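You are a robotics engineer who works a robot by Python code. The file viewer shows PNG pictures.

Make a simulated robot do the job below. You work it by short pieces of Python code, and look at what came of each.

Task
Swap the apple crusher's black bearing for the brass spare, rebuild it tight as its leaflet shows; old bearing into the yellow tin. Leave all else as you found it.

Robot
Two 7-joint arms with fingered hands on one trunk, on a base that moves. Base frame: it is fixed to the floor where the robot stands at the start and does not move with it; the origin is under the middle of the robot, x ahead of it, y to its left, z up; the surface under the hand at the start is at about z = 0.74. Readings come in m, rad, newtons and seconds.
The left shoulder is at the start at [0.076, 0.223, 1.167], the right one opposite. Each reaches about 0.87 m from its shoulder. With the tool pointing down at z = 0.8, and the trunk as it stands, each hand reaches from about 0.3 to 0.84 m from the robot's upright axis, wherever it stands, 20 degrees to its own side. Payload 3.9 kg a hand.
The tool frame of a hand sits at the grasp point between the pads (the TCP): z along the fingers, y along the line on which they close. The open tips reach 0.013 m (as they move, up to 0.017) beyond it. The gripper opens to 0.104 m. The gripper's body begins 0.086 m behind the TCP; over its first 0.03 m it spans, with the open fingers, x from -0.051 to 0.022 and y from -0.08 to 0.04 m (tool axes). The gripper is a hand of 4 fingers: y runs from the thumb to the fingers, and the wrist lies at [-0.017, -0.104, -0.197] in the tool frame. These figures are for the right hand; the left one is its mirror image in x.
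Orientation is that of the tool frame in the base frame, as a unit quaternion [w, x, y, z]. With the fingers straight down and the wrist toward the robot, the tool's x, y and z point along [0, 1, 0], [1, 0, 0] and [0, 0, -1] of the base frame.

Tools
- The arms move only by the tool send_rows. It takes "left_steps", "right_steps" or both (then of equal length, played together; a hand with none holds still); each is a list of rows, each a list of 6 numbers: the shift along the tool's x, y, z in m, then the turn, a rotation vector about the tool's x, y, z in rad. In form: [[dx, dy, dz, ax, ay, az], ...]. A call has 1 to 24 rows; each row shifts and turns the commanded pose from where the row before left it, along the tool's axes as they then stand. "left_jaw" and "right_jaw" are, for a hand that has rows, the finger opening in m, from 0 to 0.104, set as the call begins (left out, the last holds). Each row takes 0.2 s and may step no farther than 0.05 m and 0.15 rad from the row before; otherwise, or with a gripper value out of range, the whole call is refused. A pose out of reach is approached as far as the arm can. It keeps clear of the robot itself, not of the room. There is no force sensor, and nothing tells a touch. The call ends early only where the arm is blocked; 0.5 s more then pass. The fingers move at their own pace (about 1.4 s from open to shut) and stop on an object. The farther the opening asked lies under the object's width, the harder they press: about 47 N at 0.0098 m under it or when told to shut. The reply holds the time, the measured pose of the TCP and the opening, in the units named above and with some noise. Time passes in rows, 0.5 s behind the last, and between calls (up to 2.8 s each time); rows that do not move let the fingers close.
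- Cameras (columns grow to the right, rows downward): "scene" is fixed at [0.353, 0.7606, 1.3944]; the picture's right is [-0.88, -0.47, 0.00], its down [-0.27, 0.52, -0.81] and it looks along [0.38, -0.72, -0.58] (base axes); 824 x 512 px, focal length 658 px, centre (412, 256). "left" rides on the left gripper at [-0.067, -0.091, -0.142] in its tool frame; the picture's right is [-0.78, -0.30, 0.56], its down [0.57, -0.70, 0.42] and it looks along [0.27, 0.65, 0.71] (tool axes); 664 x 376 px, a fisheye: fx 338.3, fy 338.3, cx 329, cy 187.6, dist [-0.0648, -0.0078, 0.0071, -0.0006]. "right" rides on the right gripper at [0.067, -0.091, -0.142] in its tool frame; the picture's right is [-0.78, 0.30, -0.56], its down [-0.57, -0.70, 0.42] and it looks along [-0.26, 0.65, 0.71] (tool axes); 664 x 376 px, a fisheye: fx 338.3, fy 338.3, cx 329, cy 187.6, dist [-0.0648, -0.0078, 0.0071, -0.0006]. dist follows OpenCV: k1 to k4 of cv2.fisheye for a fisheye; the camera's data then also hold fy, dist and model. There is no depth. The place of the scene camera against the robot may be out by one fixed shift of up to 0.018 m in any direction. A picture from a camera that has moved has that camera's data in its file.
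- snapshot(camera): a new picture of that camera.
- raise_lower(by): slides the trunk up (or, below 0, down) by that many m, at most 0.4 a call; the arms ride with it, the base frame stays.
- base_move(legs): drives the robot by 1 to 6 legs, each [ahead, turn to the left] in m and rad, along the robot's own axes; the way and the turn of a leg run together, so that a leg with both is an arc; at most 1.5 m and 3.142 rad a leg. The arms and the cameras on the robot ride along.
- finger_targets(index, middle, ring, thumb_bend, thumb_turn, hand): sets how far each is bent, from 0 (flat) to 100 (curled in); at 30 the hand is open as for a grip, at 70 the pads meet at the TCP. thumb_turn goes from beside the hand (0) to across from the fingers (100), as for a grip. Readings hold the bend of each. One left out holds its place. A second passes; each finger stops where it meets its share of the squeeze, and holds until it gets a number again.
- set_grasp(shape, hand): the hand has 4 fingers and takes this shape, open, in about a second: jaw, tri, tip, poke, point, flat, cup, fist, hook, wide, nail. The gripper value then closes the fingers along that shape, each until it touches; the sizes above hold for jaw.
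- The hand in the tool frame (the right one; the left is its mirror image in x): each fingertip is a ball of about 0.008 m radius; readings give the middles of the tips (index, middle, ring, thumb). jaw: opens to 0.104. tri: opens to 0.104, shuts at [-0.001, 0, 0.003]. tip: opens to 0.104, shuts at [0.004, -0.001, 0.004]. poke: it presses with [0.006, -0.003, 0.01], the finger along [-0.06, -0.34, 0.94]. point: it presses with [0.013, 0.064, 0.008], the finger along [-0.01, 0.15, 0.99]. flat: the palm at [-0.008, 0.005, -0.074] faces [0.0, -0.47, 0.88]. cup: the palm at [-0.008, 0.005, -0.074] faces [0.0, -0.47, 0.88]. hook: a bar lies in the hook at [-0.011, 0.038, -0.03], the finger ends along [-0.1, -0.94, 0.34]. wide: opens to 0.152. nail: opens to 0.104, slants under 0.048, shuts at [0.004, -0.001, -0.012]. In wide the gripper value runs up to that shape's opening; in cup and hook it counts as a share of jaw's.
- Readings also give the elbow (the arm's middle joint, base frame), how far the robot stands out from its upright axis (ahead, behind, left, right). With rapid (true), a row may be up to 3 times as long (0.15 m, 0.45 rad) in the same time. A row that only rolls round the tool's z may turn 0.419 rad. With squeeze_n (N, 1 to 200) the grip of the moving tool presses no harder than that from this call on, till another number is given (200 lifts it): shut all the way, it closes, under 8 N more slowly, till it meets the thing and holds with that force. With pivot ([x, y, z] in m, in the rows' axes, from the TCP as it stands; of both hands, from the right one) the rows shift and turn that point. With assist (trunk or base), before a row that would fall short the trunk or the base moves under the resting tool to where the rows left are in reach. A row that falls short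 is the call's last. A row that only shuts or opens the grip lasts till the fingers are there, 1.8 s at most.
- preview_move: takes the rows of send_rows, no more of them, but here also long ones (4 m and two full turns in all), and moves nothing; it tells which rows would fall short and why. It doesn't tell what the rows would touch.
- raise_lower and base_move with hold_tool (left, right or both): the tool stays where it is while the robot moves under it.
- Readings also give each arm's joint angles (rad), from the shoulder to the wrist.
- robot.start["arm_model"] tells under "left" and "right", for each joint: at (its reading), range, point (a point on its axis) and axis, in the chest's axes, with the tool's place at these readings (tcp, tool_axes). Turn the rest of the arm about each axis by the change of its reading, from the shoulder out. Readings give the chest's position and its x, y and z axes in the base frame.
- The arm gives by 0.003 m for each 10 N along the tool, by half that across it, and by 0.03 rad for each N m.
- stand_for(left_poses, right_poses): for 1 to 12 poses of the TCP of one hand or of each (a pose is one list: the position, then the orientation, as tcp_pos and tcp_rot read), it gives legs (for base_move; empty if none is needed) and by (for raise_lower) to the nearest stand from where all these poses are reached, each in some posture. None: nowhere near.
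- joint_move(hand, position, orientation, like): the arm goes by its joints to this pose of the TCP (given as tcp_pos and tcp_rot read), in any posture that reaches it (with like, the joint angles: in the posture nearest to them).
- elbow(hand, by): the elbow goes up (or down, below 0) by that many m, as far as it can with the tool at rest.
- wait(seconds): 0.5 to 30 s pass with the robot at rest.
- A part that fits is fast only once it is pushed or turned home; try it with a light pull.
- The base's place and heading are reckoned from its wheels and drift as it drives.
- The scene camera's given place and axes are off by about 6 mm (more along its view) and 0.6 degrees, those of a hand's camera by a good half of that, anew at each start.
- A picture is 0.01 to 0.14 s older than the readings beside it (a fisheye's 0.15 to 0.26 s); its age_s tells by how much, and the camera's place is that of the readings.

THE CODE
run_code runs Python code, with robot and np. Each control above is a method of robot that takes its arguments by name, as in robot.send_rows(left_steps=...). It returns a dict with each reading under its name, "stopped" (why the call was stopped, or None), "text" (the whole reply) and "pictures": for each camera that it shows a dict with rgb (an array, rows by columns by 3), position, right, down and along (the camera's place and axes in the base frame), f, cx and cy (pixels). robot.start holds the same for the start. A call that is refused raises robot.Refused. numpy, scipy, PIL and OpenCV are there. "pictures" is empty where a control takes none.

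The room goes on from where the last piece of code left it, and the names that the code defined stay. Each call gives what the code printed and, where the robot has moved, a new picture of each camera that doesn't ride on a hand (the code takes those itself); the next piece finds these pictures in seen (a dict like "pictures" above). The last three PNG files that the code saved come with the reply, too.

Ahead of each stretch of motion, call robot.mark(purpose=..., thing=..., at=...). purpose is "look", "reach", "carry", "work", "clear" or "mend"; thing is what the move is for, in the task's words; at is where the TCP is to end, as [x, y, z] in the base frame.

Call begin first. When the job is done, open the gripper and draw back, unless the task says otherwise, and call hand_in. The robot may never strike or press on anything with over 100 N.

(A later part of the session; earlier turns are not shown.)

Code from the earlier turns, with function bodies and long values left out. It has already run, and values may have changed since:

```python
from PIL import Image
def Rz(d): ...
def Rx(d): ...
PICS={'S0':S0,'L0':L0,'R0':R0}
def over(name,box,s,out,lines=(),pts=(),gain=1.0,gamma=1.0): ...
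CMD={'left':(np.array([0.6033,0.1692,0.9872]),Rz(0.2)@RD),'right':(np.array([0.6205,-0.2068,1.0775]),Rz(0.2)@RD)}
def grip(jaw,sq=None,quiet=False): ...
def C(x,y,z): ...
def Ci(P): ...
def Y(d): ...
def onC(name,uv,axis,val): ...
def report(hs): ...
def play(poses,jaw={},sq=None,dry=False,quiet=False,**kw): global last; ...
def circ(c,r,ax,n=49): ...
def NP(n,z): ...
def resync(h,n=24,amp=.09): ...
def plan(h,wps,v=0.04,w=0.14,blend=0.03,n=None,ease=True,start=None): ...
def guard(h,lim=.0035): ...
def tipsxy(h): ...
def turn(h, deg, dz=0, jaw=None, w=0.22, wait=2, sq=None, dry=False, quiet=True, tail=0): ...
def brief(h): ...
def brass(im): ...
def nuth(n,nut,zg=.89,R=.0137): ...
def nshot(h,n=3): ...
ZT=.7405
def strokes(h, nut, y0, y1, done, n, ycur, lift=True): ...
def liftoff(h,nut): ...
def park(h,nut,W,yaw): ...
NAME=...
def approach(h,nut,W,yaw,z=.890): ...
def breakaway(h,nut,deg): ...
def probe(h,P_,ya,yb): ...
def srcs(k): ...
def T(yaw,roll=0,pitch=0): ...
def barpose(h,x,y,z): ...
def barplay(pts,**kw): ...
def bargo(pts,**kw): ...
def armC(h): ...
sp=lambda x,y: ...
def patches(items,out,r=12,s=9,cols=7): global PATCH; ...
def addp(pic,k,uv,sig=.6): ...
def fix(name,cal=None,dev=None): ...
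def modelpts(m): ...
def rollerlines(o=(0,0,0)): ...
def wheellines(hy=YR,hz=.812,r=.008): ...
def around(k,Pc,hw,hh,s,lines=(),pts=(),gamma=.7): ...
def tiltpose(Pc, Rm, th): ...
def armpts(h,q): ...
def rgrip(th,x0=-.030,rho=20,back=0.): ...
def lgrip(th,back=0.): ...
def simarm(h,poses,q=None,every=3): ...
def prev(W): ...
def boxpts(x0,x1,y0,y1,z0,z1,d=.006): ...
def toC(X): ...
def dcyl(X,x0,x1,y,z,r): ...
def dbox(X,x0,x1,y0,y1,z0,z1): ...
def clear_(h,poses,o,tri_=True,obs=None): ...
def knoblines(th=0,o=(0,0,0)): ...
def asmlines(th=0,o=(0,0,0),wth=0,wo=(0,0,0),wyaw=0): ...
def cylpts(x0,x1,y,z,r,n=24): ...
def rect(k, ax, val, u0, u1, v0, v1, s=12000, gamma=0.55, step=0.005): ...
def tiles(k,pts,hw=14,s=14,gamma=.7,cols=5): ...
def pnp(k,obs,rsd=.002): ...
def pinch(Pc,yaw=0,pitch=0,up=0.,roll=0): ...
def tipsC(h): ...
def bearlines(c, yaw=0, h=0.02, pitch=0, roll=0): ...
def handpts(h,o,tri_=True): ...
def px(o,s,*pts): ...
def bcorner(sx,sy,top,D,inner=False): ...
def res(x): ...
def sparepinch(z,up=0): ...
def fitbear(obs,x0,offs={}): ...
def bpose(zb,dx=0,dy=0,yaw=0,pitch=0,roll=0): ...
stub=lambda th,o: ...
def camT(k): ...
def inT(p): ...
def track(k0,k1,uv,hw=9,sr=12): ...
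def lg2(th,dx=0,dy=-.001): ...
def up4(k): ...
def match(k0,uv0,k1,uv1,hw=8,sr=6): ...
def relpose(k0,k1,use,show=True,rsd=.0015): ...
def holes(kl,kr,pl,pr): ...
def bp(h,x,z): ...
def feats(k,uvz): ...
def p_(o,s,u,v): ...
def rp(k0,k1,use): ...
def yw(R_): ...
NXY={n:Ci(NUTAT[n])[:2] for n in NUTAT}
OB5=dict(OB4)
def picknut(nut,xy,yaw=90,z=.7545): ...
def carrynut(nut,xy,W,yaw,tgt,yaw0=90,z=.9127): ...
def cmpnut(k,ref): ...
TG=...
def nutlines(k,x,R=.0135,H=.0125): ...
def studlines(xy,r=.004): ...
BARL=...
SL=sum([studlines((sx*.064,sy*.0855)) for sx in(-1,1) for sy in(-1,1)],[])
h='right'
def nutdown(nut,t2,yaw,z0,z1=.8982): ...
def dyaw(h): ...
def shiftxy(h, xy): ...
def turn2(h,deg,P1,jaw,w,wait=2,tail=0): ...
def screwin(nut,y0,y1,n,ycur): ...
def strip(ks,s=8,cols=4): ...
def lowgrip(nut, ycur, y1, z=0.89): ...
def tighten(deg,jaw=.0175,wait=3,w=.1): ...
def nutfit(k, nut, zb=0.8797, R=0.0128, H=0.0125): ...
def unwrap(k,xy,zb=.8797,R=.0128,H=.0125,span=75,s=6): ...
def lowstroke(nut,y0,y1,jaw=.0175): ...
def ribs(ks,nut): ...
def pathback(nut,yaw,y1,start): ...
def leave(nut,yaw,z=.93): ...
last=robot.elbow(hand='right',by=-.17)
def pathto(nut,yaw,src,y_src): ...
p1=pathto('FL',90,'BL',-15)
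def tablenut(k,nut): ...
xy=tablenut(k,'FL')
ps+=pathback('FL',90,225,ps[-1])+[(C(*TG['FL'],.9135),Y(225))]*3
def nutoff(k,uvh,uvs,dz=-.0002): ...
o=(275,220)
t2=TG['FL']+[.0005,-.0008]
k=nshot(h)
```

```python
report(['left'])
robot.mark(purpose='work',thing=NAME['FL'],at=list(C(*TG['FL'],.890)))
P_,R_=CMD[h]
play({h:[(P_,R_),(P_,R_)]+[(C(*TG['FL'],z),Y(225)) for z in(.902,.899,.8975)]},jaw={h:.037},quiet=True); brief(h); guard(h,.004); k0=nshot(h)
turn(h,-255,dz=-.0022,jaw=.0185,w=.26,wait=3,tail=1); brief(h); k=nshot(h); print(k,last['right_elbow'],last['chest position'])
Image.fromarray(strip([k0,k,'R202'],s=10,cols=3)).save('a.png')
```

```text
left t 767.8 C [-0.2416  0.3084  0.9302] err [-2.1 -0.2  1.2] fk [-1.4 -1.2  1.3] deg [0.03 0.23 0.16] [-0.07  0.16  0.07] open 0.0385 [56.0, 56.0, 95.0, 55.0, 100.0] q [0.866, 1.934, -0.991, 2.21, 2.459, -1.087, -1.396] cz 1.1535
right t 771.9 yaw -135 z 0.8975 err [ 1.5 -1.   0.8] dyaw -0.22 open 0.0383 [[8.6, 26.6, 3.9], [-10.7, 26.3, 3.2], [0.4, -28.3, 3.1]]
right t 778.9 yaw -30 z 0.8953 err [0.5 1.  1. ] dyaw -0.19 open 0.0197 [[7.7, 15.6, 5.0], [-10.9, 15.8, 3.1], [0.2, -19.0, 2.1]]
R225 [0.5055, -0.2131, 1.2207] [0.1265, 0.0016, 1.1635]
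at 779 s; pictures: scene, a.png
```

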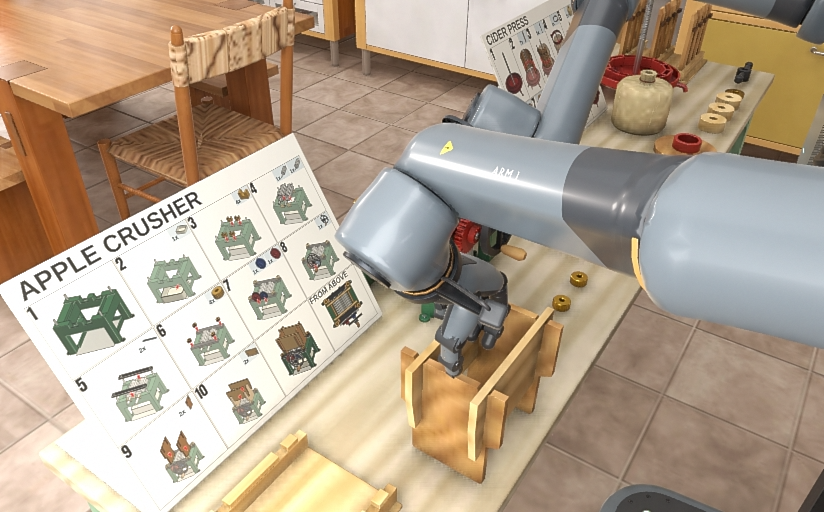

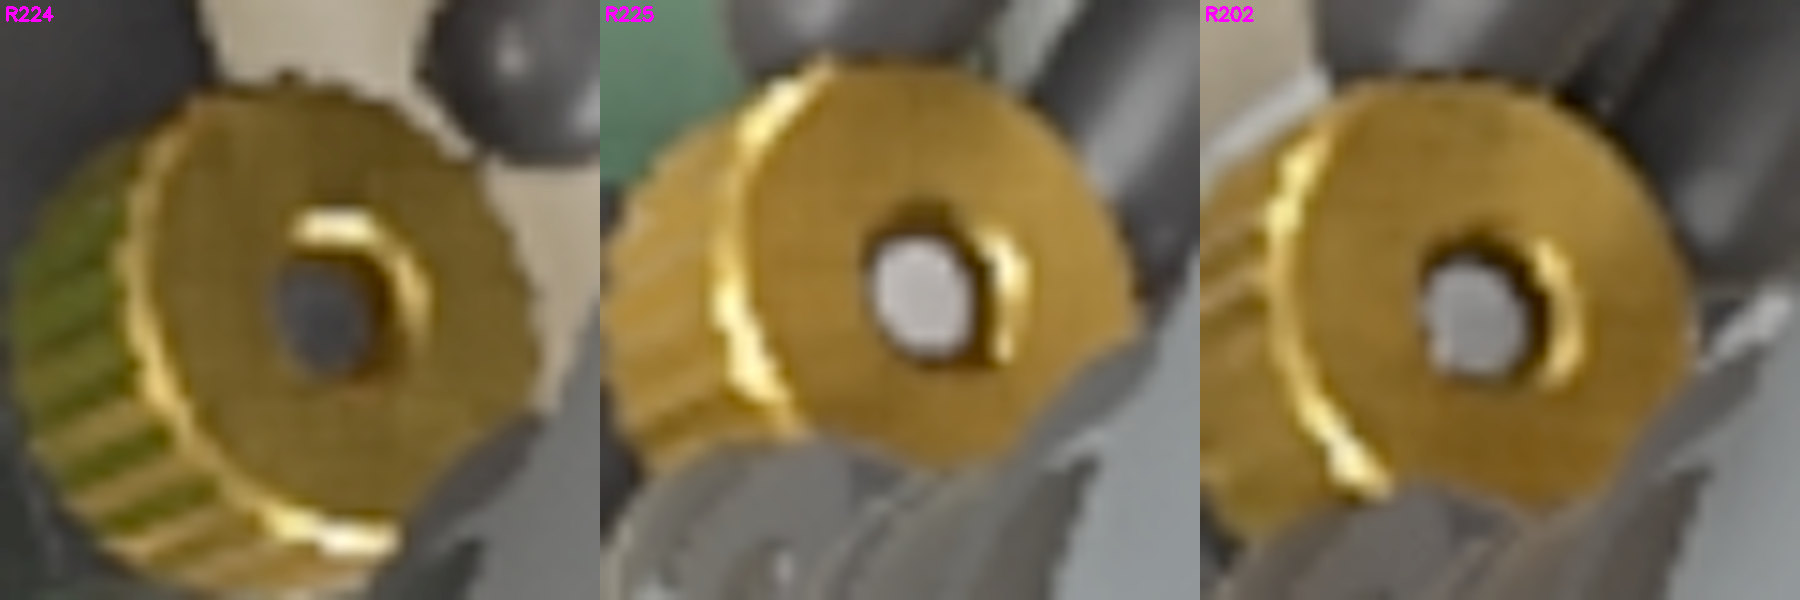

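```python
ks=screwin('FL',-30,222,5,-30); print(last['right_elbow'],last['chest position'])
Image.fromarray(strip([k]+ks+['R210','R57'])).save('a.png')
```

```text
R226 right t 791.2 yaw -30 z 0.8948 err [ 0.  -0.4  1. ] dyaw 0.22 open 0.0196 [[8.1, 17.0, 3.5], [-11.4, 14.2, 4.1], [-0.5, -19.7, 3.5]]
R227 right t 803.3 yaw -30 z 0.8948 err [-0.6 -0.5 -0.8] dyaw -0.31 open 0.0194 [[8.0, 17.6, 4.0], [-11.4, 16.4, 2.8], [0.1, -18.7, 3.2]]
R228 right t 815.2 yaw -30 z 0.8948 err [-0.6  0.5  0.2] dyaw -0.07 open 0.0188 [[8.2, 16.9, 3.2], [-10.9, 16.1, 3.5], [0.0, -19.3, 3.2]]
R229 right t 827.2 yaw -30 z 0.8948 err [-0.9 -0.  -0.1] dyaw 0.06 open 0.0191 [[8.0, 18.6, 3.4], [-10.8, 15.6, 3.4], [-0.3, -19.6, 3.1]]
R230 right t 839.0 yaw -30 z 0.8948 err [-1.  -0.4 -1. ] dyaw 0.21 open 0.0201 [[8.5, 17.1, 4.0], [-11.1, 15.1, 3.0], [0.2, -18.6, 3.2]]
[0.5052, -0.2345, 1.1596] [0.127, 0.0004, 1.1804]
at 839 s; pictures: scene, a.png
```

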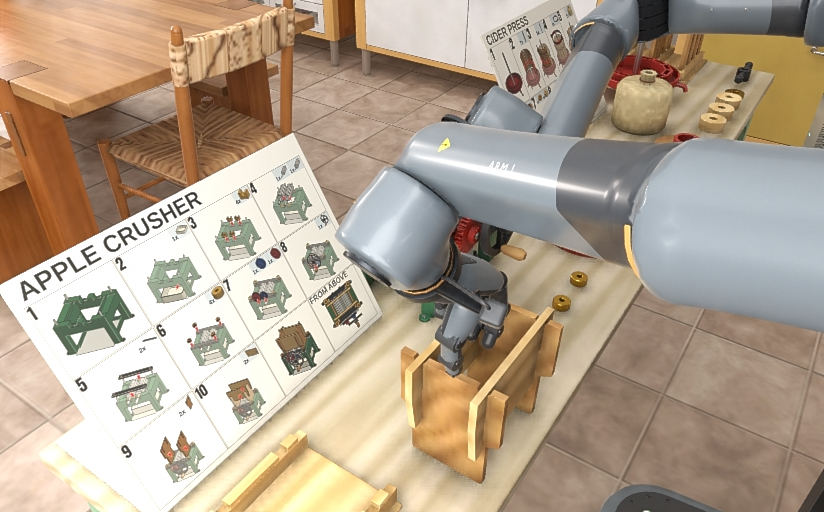

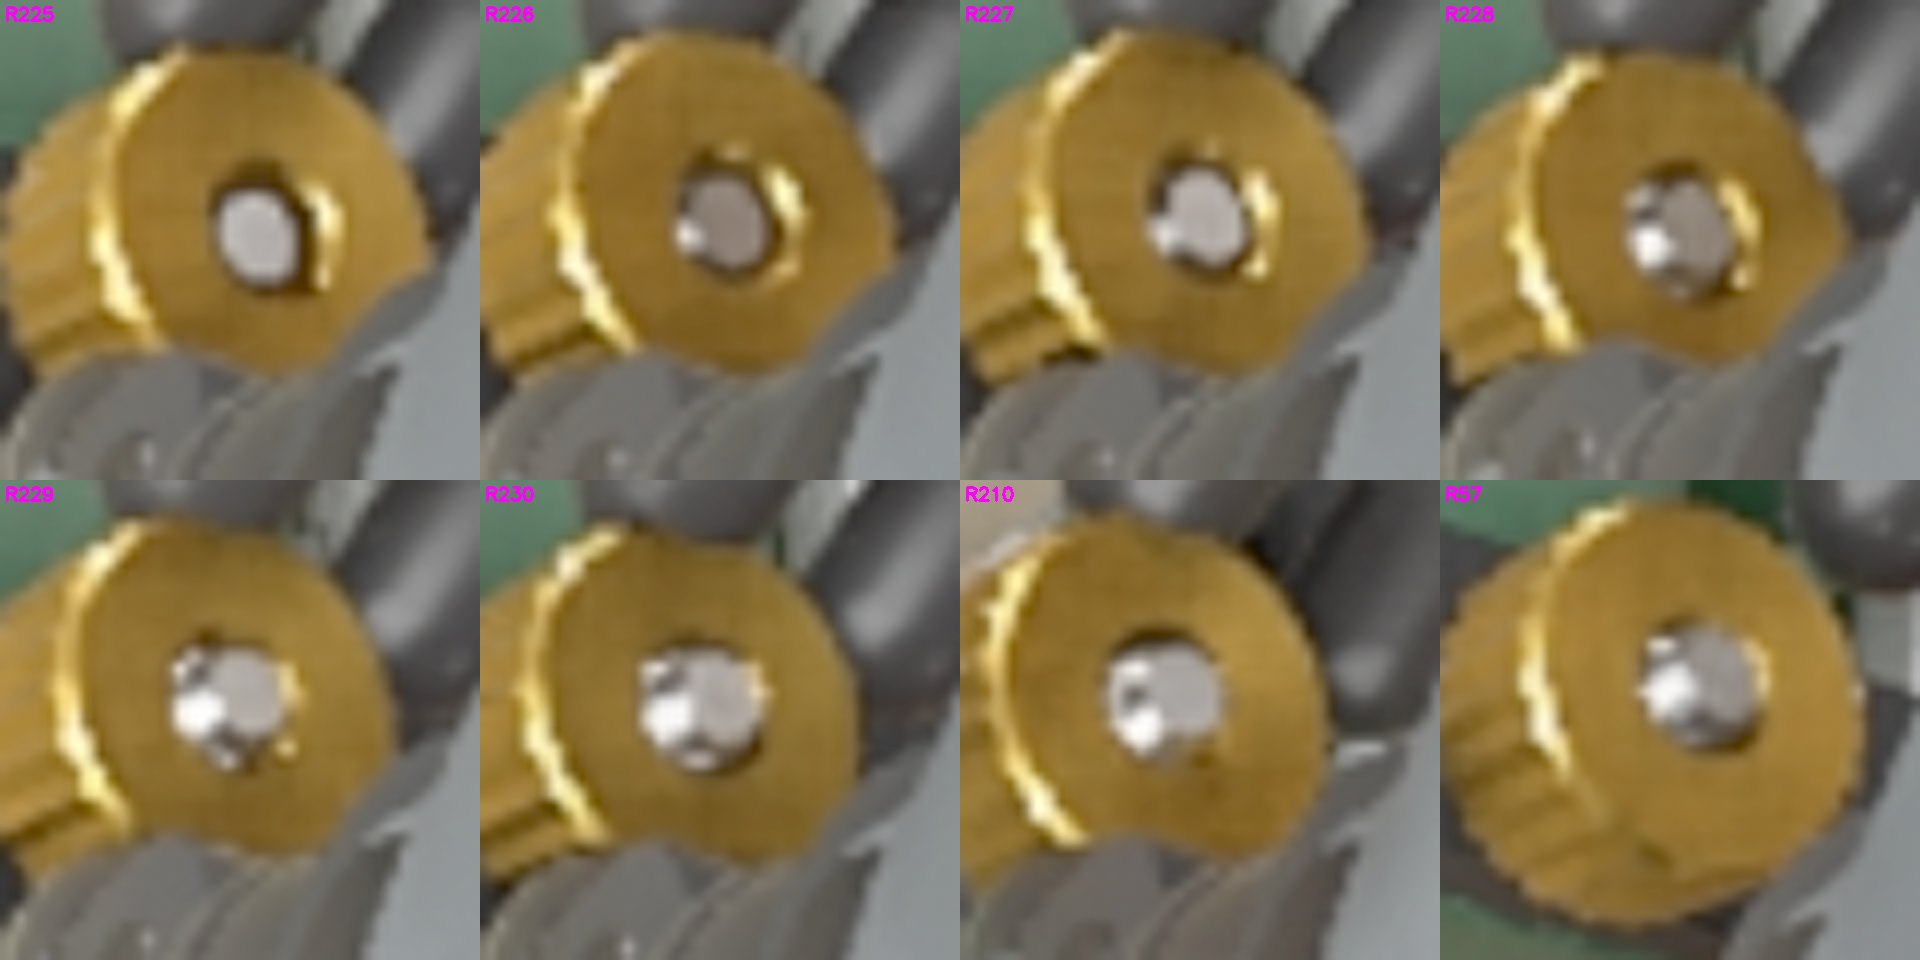

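```python
def snug(deg,jaw=.0165):
    turn(h,-(deg-7),dz=0,jaw=jaw,w=.12,wait=3,tail=1); brief(h); guard(h,.005); ka=nshot(h)
    P_,R_=CMD[h]; play({h:[(P_,Rz(-a)@R_) for a in(3.5,7,7)]},quiet=True); brief(h); kb=nshot(h); return [ka,kb]
lowgrip('FL',-30,40); k0=nshot(h)
kk=snug(52)
Image.fromarray(ribs([k0]+kk,'FL')).save('a.png')
Image.fromarray(np.hstack([over(n,(280,225,360,305),6,None,gamma=.7) for n in [k0]+kk+['R57']])).save('b.png')
```

```text
right t 842.1 yaw 40 z 0.8900 err [ 0.2 -0.8 -0.6] dyaw 0.08 open 0.0378 [[8.8, 25.9, 3.1], [-11.2, 26.4, 4.3], [-0.2, -28.6, 3.0]]
right t 845.8 yaw -5 z 0.8900 err [-0.6 -1.4  1.1] dyaw 0.29 open 0.0179 [[8.6, 16.5, 3.7], [-10.4, 16.0, 3.9], [-0.9, -19.1, 3.6]]
right t 846.8 yaw -12 z 0.8900 err [-0.7 -1.6  1.8] dyaw 0.60 open 0.0181 [[8.6, 16.5, 3.7], [-10.7, 16.6, 4.6], [-0.9, -19.1, 3.6]]
at 847 s; pictures: scene, a.png, b.png
```

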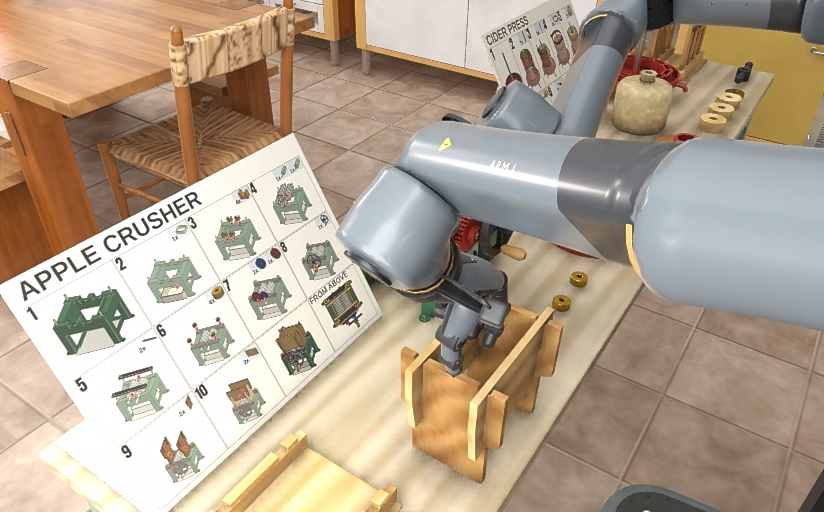

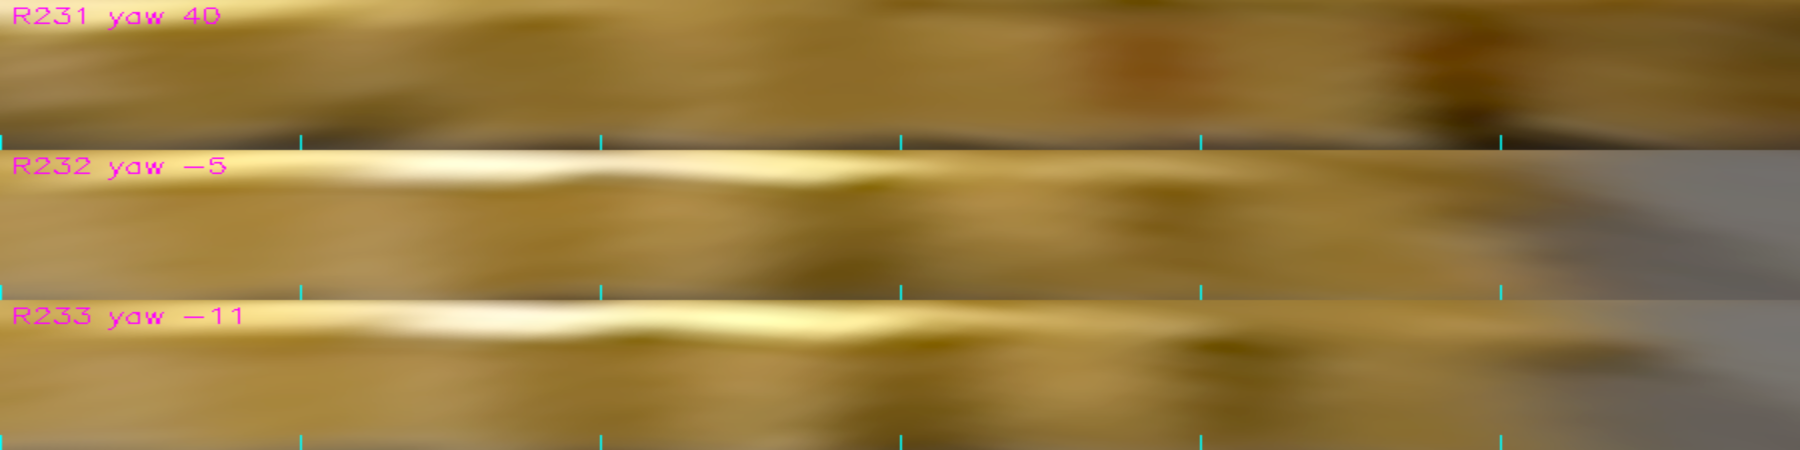

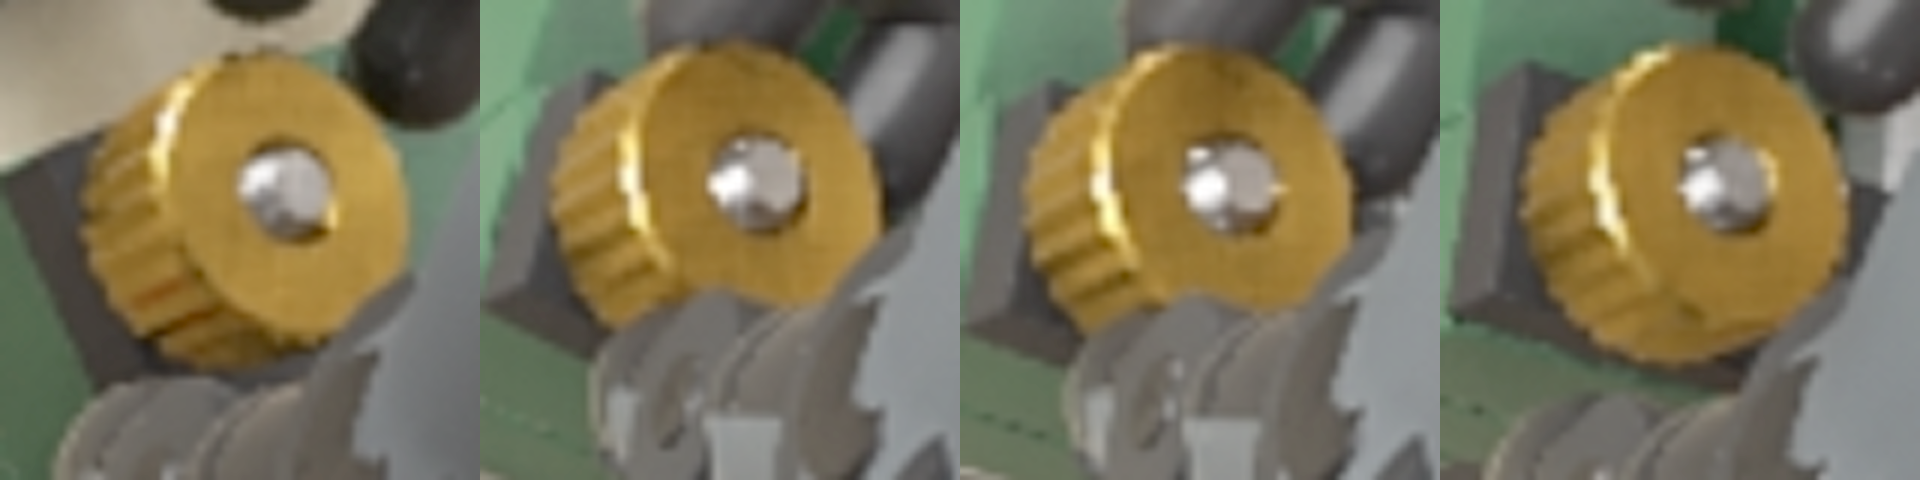

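```python
turn2(h,47,C(*TG['FL'],.890),.037,.2); guard(h); k1=nshot(h)
kk2=snug(44.5)
Image.fromarray(ribs([kk[1],k1]+kk2,'FL')).save('a.png')
Image.fromarray(np.hstack([over(n,(280,225,360,305),6,None,gamma=.7) for n in [k1]+kk2+['R57']])).save('b.png')
```

```text
right t 853.1 yaw -2 z 0.8900 err [-0.4 -1.3  0.6] dyaw 0.22 open 0.0168 [[8.0, 16.9, 4.1], [-10.9, 14.7, 2.7], [-1.1, -17.4, 3.2]]
right t 854.2 yaw -9 z 0.8900 err [-0.8 -0.3  0.3] dyaw 0.53 open 0.0183 [[8.0, 16.9, 4.1], [-10.9, 17.0, 4.0], [-0.7, -19.1, 3.0]]
at 854 s; pictures: scene, a.png, b.png
```

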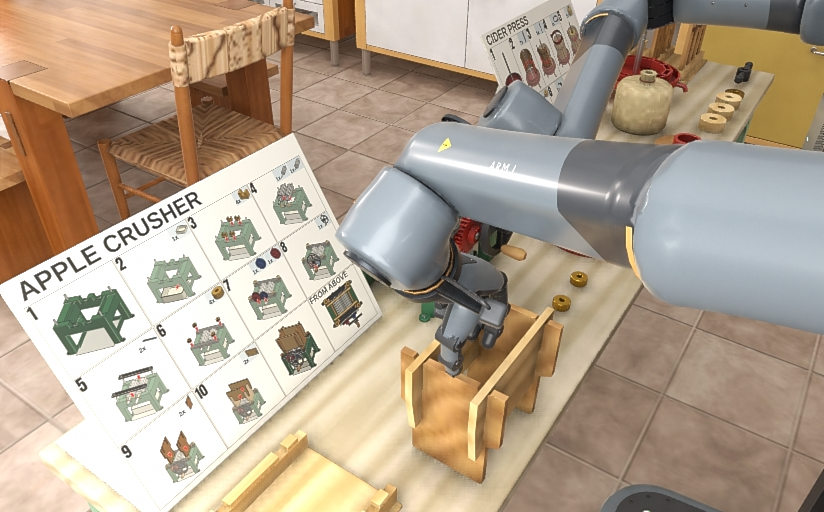

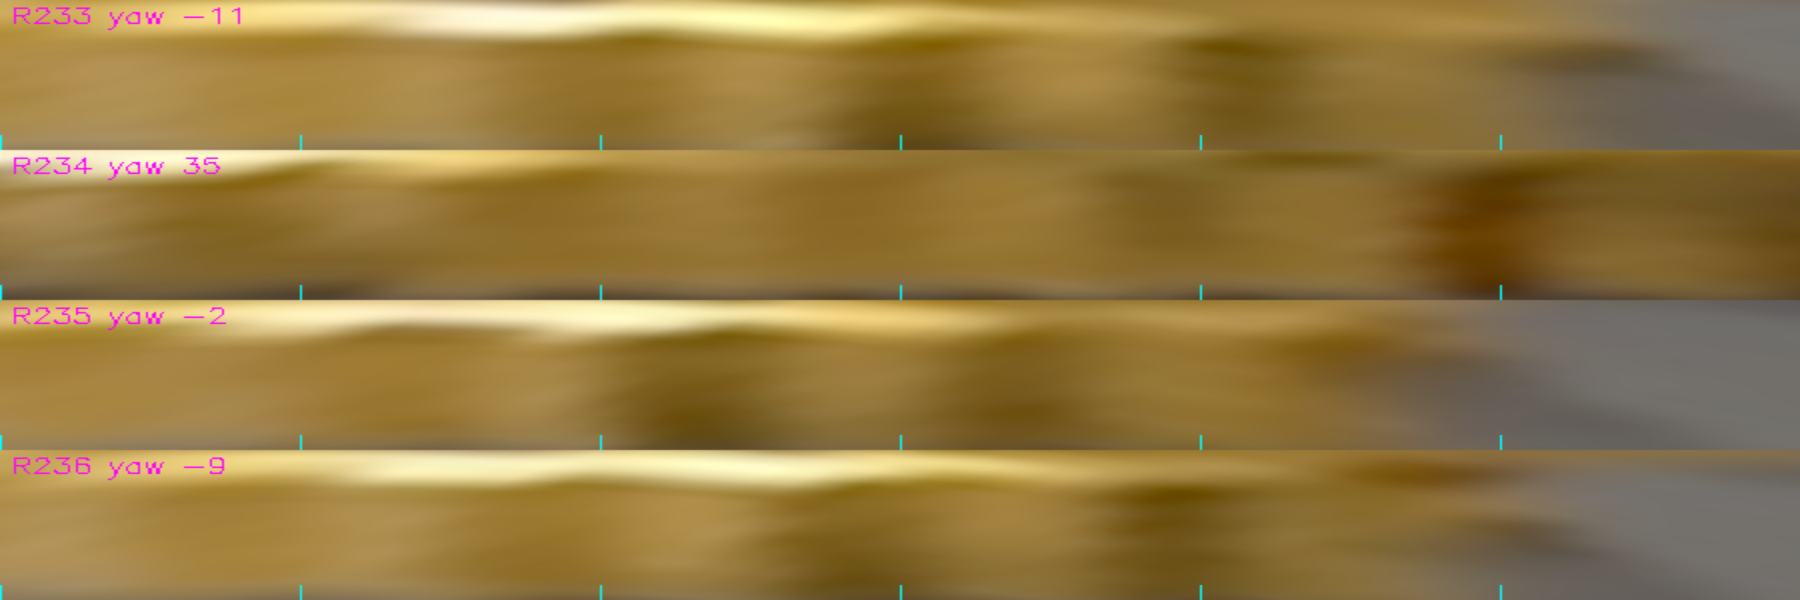

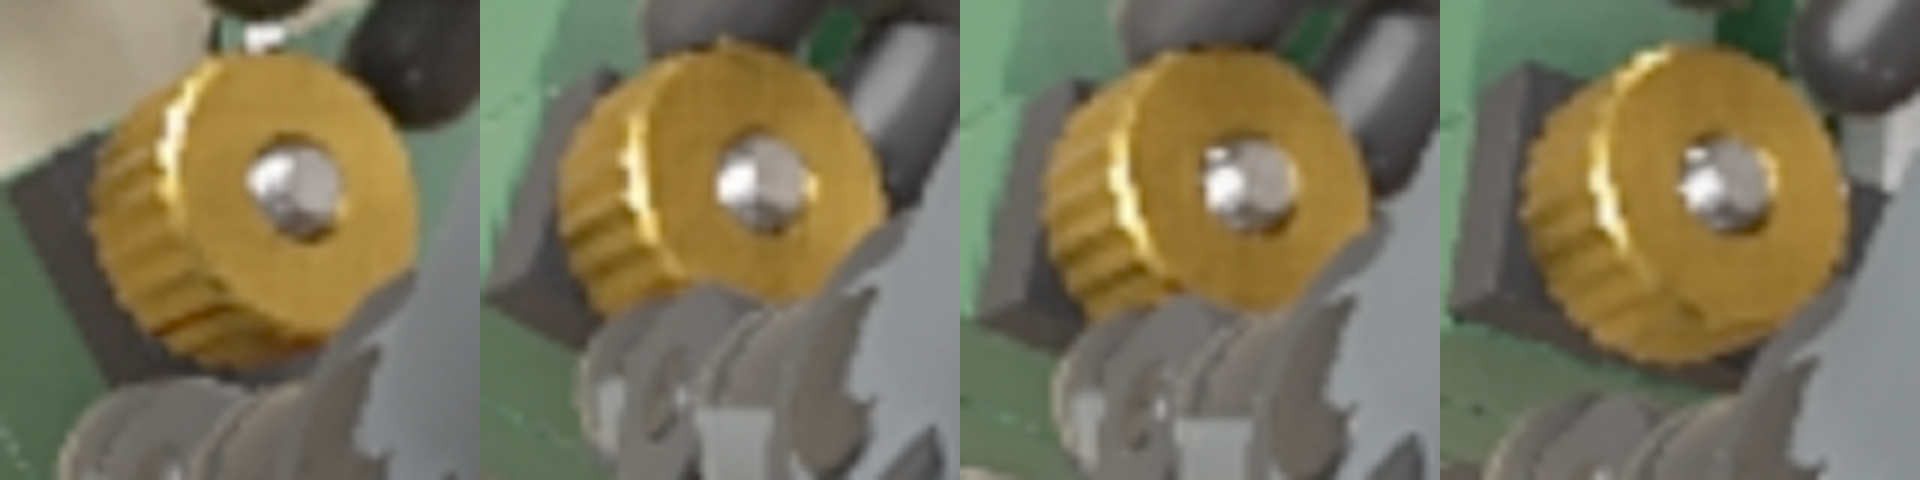

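```python
leave('FL',-9.5,.935); print(last['right_elbow'],last['right_joint angles'])
def pathto(nut,yaw,src,y_src):
    xy=NXY[nut]; s=TG[src]
    W=[(C(s[0]-.04,s[1]*.8+xy[1]*.2,.955),Y(y_src+(yaw-y_src)*.25)),(C(-.195,xy[1]*.85+s[1]*.15,.95),Y(y_src+(yaw-y_src)*.7)),(C(*xy,.88),Y(yaw)),(C(*xy,.775),Y(yaw))]
    return plan(h,W,blend=.04)
for yaw in(90,60):
    p1=pathto('BR',yaw,'FL',-9.5); p2=pathback('BR',yaw,130,p1[-1]); simarm(h,p1+p2,every=4); prev({h:p1+p2}); clear_(h,p1+[(C(*NXY['BR'],.753),Y(yaw))],.037,True,obs=OB5); clear_(h,p2,.02,True,obs=OB5)
```

```text
right t 856.7 yaw -9 z 0.9350 err [-0.5 -0.6  2.1] dyaw -0.02 open 0.0375 [[8.5, 27.0, 4.3], [-11.3, 26.1, 3.2], [-1.1, -28.2, 2.6]]
[0.5008, -0.2757, 1.1858] [1.477, 0.578, -1.524, 1.911, 0.864, -1.56, 1.979]
right 0 [-0.07   0.082  0.938] e 0.0000 [ 1.49  0.62 -1.51  1.96  0.87 -1.54  1.93] elb [-0.198 -0.272  1.183] wr [-0.176  0.076  1.135]
right 4 [-0.123  0.043  0.954] e 0.0000 [ 1.44  0.96 -1.52  2.31  0.79 -1.22  1.52] elb [-0.227 -0.364  1.201] wr [-0.211 -0.016  1.15 ]
right 8 [-0.184 -0.012  0.947] e 0.0002 [ 0.28  0.38 -0.57  2.46  0.54 -1.73  0.19] elb [-0.387 -0.317  0.911] wr [-0.229 -0.108  1.143]
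right 12 [-0.221 -0.04   0.881] e 0.0000 [ 0.02  0.19 -0.41  2.42  0.71 -1.83 -0.56] elb [-0.47  -0.28   0.881] wr [-0.212 -0.145  1.078]
right 16 [-0.225 -0.043  0.775] e 0.0001 [-0.12  0.25 -0.47  2.23  0.69 -1.58 -0.81] elb [-0.511 -0.301  0.883] wr [-0.208 -0.147  0.972]
right 20 [-0.223 -0.043  0.909] e 0.0000 [ 0.15  0.22 -0.34  2.4   0.96 -1.96 -0.63] elb [-0.428 -0.285  0.89 ] wr [-0.189 -0.143  1.105]
right 24 [-0.091 -0.07   0.957] e 0.0001 [ 0.65  0.46 -0.24  1.86  1.45 -1.96 -0.91] elb [-0.288 -0.317  0.981] wr [-0.028 -0.155  1.154]
right 28 [ 0.06  -0.086  0.945] e 0.0000 [ 1.21  0.37 -0.4   0.77  1.4  -1.93 -1.59] elb [-0.205 -0.239  1.11 ] wr [ 0.137 -0.157  1.142]
right 30 [ 0.064 -0.086  0.916] e 0.0000 [ 1.26  0.33 -0.44  0.6   1.38 -1.88 -1.73] elb [-0.203 -0.221  1.118] wr [ 0.144 -0.155  1.112]
31 ['every row is in reach']
right {'red': (0.0453, 1), 'frame': (0.0574, 0), 'studs': (0.0321, 0), 'hopper': (0.0994, 0), 'table': (0.0015, 17), 'lroll': (0.0459, 0), 'wheel': (0.0322, 6), 'hub': (0.0422, 17), 'knob': (0.0192, 17), 'rroll': (0.0803, 0), 'ring': (0.0554, 17), 'leaflet': (9.0, 0)}
right {'red': (0.0682, 0), 'frame': (0.035, 13), 'studs': (0.0099, 13), 'hopper': (0.1552, 2), 'table': (0.0427, 0), 'lroll': (0.0642, 13), 'wheel': (0.0296, 6), 'hub': (0.0422, 0), 'knob': (0.0192, 0), 'rroll': (0.0266, 13), 'ring': (0.0708, 0), 'leaflet': (9.0, 0)}
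right 0 [-0.073  0.08   0.94 ] e 0.0000 [ 1.49  0.63 -1.51  1.98  0.87 -1.54  1.93] elb [-0.198 -0.274  1.183] wr [-0.179  0.074  1.136]
right 4 [-0.156  0.013  0.952] e 0.0002 [ 1.27  1.05 -1.41  2.46  0.71 -1.31  1.48] elb [-0.246 -0.398  1.17 ] wr [-0.243 -0.048  1.149]
right 8 [-0.22  -0.04   0.884] e 0.0000 [-0.23 -0.16 -0.56  2.46  0.05 -1.77 -0.48] elb [-0.548 -0.183  0.885] wr [-0.264 -0.136  1.08 ]
right 12 [-0.225 -0.043  0.775] e 0.0001 [-0.39 -0.07 -0.51  2.28  0.16 -1.44 -0.64] elb [-0.595 -0.212  0.891] wr [-0.263 -0.142  0.972]
right 16 [-0.224 -0.043  0.903] e 0.0006 [-0.06 -0.08 -0.43  2.46  0.4  -1.96 -0.59] elb [-0.499 -0.205  0.879] wr [-0.233 -0.148  1.099]
right 20 [-0.125 -0.067  0.958] e 0.0000 [ 0.5   0.37 -0.19  2.08  1.29 -1.96 -0.69] elb [-0.325 -0.308  0.945] wr [-0.082 -0.163  1.155]
right 24 [ 0.024 -0.082  0.952] e 0.0001 [ 0.99  0.41 -0.28  1.2   1.38 -1.95 -1.31] elb [-0.227 -0.272  1.054] wr [ 0.094 -0.162  1.148]
right 27 [ 0.064 -0.086  0.916] e 0.0000 [ 1.25  0.31 -0.41  0.6   1.34 -1.89 -1.73] elb [-0.203 -0.218  1.117] wr [ 0.144 -0.155  1.112]
28 ['every row is in reach']
right {'red': (0.0449, 1), 'frame': (0.0588, 0), 'studs': (0.033, 0), 'hopper': (0.1008, 0), 'table': (0.0015, 13), 'lroll': (0.0465, 0), 'wheel': (0.0287, 5), 'hub': (0.029, 11), 'knob': (0.0043, 11), 'rroll': (0.0798, 0), 'ring': (0.0567, 13), 'leaflet': (9.0, 0)}
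right {'red': (0.0625, 0), 'frame': (0.035, 14), 'studs': (0.0099, 14), 'hopper': (0.1529, 2), 'table': (0.0423, 0), 'lroll': (0.0642, 14), 'wheel': (0.0299, 7), 'hub': (0.0291, 0), 'knob': (0.0043, 0), 'rroll': (0.0266, 14), 'ring': (0.0716, 0), 'leaflet': (9.0, 0)}
at 857 s; pictures: scene
```

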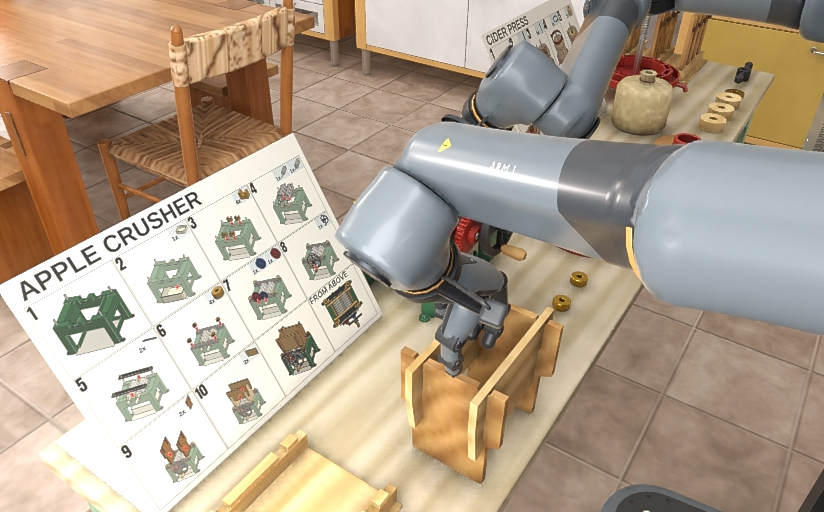

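```python
robot.mark(purpose='reach',thing=NAME['BR'],at=list(C(*NXY['BR'],.753)))
last=robot.elbow(hand='right',by=-.16); print(last['right_elbow'],last['right_joint angles']); resync(h,16)
def pathto(nut,yaw,src,y_src,f=(.35,.92)):
    xy=NXY[nut]; s=TG[src]
    W=[(C(s[0]-.03,s[1]*.8+xy[1]*.2,.955),Y(y_src+(yaw-y_src)*f[0])),(C(-.195,xy[1]*.85+s[1]*.15,.945),Y(y_src+(yaw-y_src)*f[1])),(C(*xy,.88),Y(yaw)),(C(*xy,.775),Y(yaw))]
    return plan(h,W,blend=.04)
p1=pathto('BR',90,'FL',-9.5); simarm(h,p1,every=4); clear_(h,p1,.037,True,obs=OB5); assert play({h:p1},dry=True)
play({h:p1+[p1[-1]]*2},quiet=True); brief(h); print(last['right_joint angles']); k=nshot(h)
xy=tablenut(k,'BR'); print(k,xy.round(4),NXY['BR'].round(4))
Image.fromarray(around(k,C(*xy,.753),120,90,4,[circ((*xy,.753),.0132,2)])).save('b.png')
```

```text
[0.4565, -0.2481, 1.0295] [0.946, 0.319, -1.063, 1.81, 0.346, -1.859, 1.555]
resync right 16 [ 0.3  0.1 -0.7] [-0.05 -0.07  0.14] res 0.00018
right 0 [-0.067  0.083  0.937] e 0.0000 [ 0.95  0.35 -1.05  1.86  0.37 -1.85  1.5 ] elb [-0.242 -0.247  1.022] wr [-0.173  0.077  1.133]
right 4 [-0.097  0.058  0.952] e 0.0000 [ 0.86  0.59 -0.97  2.14  0.54 -1.58  1.07] elb [-0.254 -0.322  1.028] wr [-0.184 -0.001  1.149]
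right 8 [-0.148  0.016  0.95 ] e 0.0000 [ 0.72  0.86 -0.85  2.37  0.85 -1.31  0.56] elb [-0.291 -0.4    1.039] wr [-0.193 -0.08   1.146]
right 12 [-0.208 -0.032  0.916] e 0.0002 [ 0.36  0.82 -0.56  2.46  1.14 -1.39 -0.17] elb [-0.365 -0.42   0.983] wr [-0.2   -0.137  1.112]
right 16 [-0.225 -0.043  0.783] e 0.0000 [ 0.15  0.8  -0.74  2.3   0.97 -1.16 -0.46] elb [-0.422 -0.426  0.959] wr [-0.208 -0.147  0.979]
right 17 [-0.225 -0.043  0.775] e 0.0001 [ 0.15  0.8  -0.75  2.28  0.96 -1.15 -0.47] elb [-0.424 -0.425  0.957] wr [-0.208 -0.147  0.972]
right {'red': (0.0434, 8), 'frame': (0.0559, 0), 'studs': (0.0317, 0), 'hopper': (0.0987, 0), 'table': (0.0235, 17), 'lroll': (0.0452, 0), 'wheel': (0.0321, 9), 'hub': (0.0422, 17), 'knob': (0.0192, 17), 'rroll': (0.0805, 0), 'ring': (0.0607, 17), 'leaflet': (9.0, 0)}
18 rows: ok
right t 862.1 yaw 90 z 0.7750 err [-0.2 -1.9  3.2] dyaw -0.22 open 0.0375 [[8.5, 27.0, 4.3], [-11.3, 26.1, 3.2], [-1.1, -28.2, 2.6]]
[0.382, 1.021, -1.011, 2.283, 1.019, -0.881, -0.33]
R237 [-0.2244 -0.039 ] [-0.2252 -0.0426]
at 862 s; pictures: scene, b.png
```

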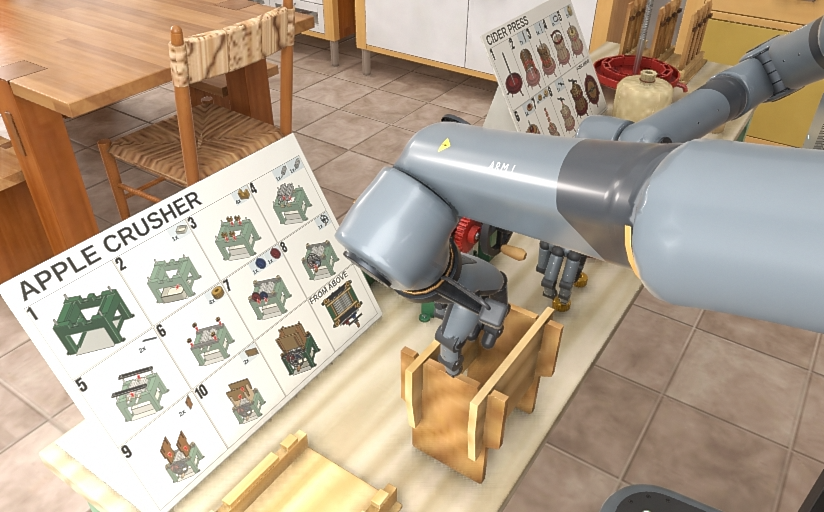

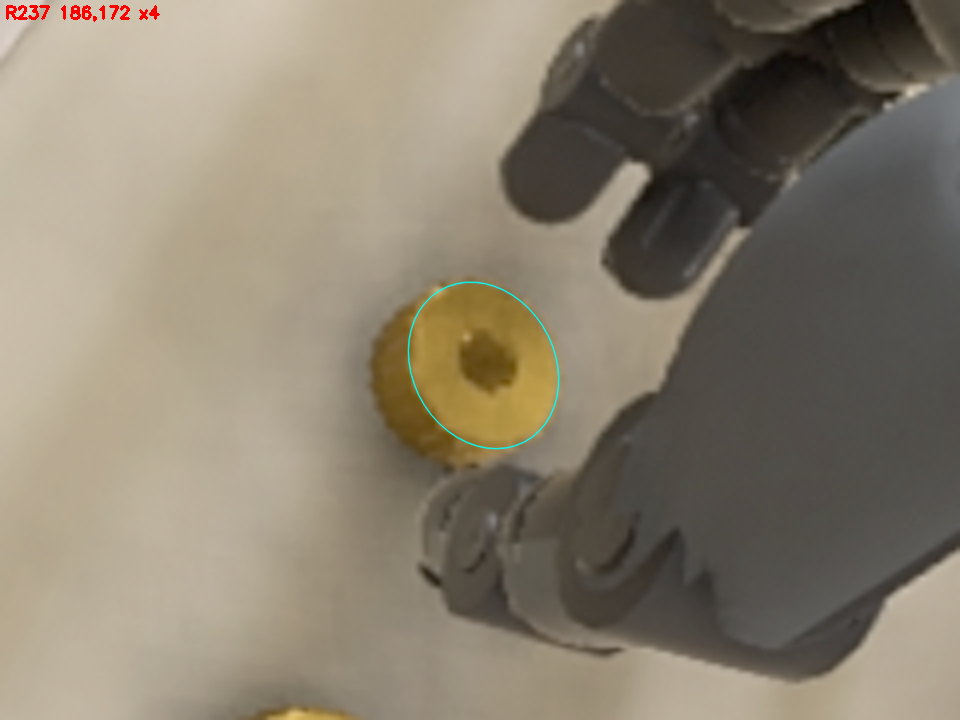

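```python
xy=np.array([-.2246,-.0403]); NXY['BR']=xy
def picknut(xy,z=.7522,yaw=90):
    play({h:[(C(*xy,zz),Y(yaw)) for zz in(.768,.759,z+.001,z,z)]},quiet=True); brief(h); guard(h,.0045)
    grip({h:.015},sq=10,quiet=True); brief(h); assert last['right_opening']>.017
picknut(xy)
robot.mark(purpose='carry',thing=NAME['BR'],at=list(C(*TG['BR'],.8975)))
ps=[(C(*xy,zz),Y(90)) for zz in(.756,.765)]; ps+=pathback('BR',90,128,ps[-1])+[(C(*TG['BR'],.9125),Y(128))]*3
assert play({h:ps},dry=True)
play({h:ps}); k=nshot(h); print(k,tipsxy(h))
Image.fromarray(np.vstack([np.hstack([over(n,(275,220,365,310),10,None,BARL+SL,gamma=.7) for n in(k,'R54')])])).save('a.png')
```

```text
right t 863.2 yaw 90 z 0.7522 err [ 0.1 -0.3  1.8] dyaw -0.27 open 0.0375 [[8.5, 27.0, 4.3], [-11.3, 26.1, 3.2], [-1.1, -28.2, 2.6]]
right t 864.5 yaw 90 z 0.7522 err [-0.5  0.   2.2] dyaw -0.21 open 0.0208 [[7.4, 20.0, 3.2], [-11.4, 17.2, 4.1], [0.4, -16.3, 1.9]]
19 rows: ok
right t 868.5 C [ 0.0636 -0.0859  0.9125] err [ 1.  -2.1  0.7] fk [ 0.2 -0.8  0.6] deg [-0.08 -0.14 -0.28] [-0.05 -0.04 -0.24] open 0.0199 [62.0, 63.0, 100.0, 63.0, 100.0] q [1.29, 0.447, -0.792, 0.66, 1.737, -1.751, -1.681] cz 1.1701
R238 [[8.1, 17.9, 4.5], [-11.3, 18.3, 3.8], [-0.3, -15.3, 1.6]]
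at 869 s; pictures: scene, a.png
```

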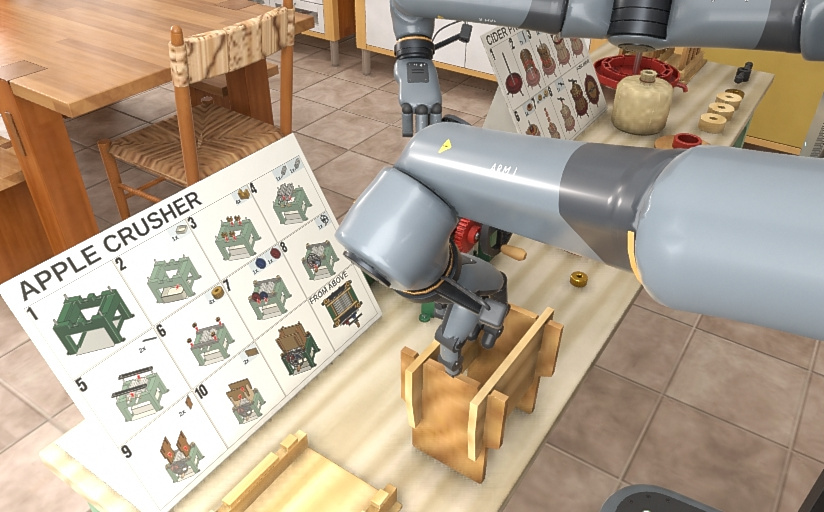

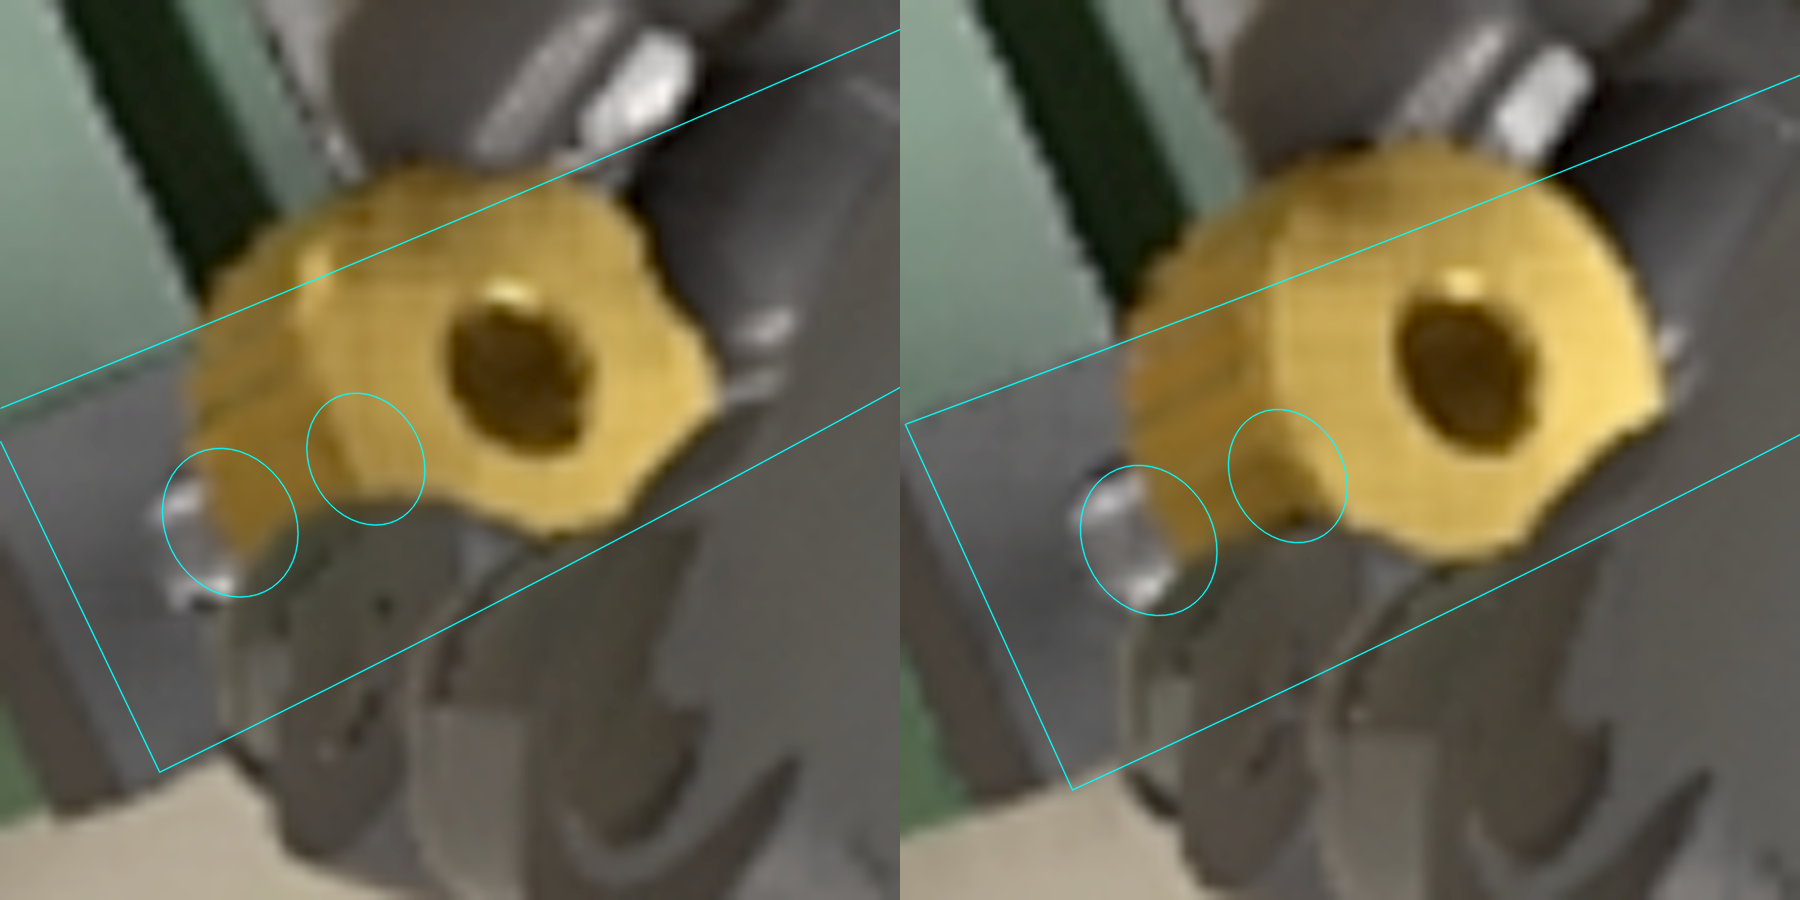

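```python
for dz in(-.001,-.002,-.003): nutoff(k,px(o,10,(518,378))[0],px(o,10,(222,528))[0],dz)
nutoff('R54',px(o,10,(567,375))[0],px(o,10,(240,530))[0],.003)
```

```text
R238 tp [ 0.0639 -0.0872  0.9134] nut [ 0.0636 -0.0859  0.9124] stud [ 0.0641 -0.0863  0.8797] off [-0.5  0.4]
R238 tp [ 0.0639 -0.0872  0.9134] nut [ 0.0636 -0.0851  0.9114] stud [ 0.0641 -0.0863  0.8797] off [-0.5  1.2]
R238 tp [ 0.0639 -0.0872  0.9134] nut [ 0.0636 -0.0843  0.9104] stud [ 0.0641 -0.0863  0.8797] off [-0.5  2. ]
R54 tp [ 0.0625 -0.0866  0.9112] nut [ 0.0632 -0.0854  0.9142] stud [ 0.0632 -0.0858  0.8797] off [0.  0.4]
at 869 s; pictures: none, as the robot has not moved
```

```python
t2=TG['BR']+[.0005,-.0012]
play({h:[(C(*t2,z),Y(128)) for z in(.9118,.910,.908,.906,.905,.905,.905)]}); k=nshot(h); print(k,tipsxy(h))
Image.fromarray(cmpnut(k,('R238','R53'))).save('a.png')
```

```text
right t 870.0 C [ 0.0641 -0.0871  0.905 ] err [ 0.4 -0.7  0.8] fk [-0.3 -0.9  0.5] deg [-0.08 -0.14 -0.42] [-0.09  0.   -0.32] open 0.0193 [62.0, 62.0, 100.0, 63.0, 100.0] q [1.285, 0.438, -0.794, 0.642, 1.73, -1.744, -1.696] cz 1.1701
R239 [[8.1, 17.9, 4.5], [-10.6, 18.5, 4.2], [-1.0, -16.3, 2.2]]
at 870 s; pictures: scene, a.png
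```

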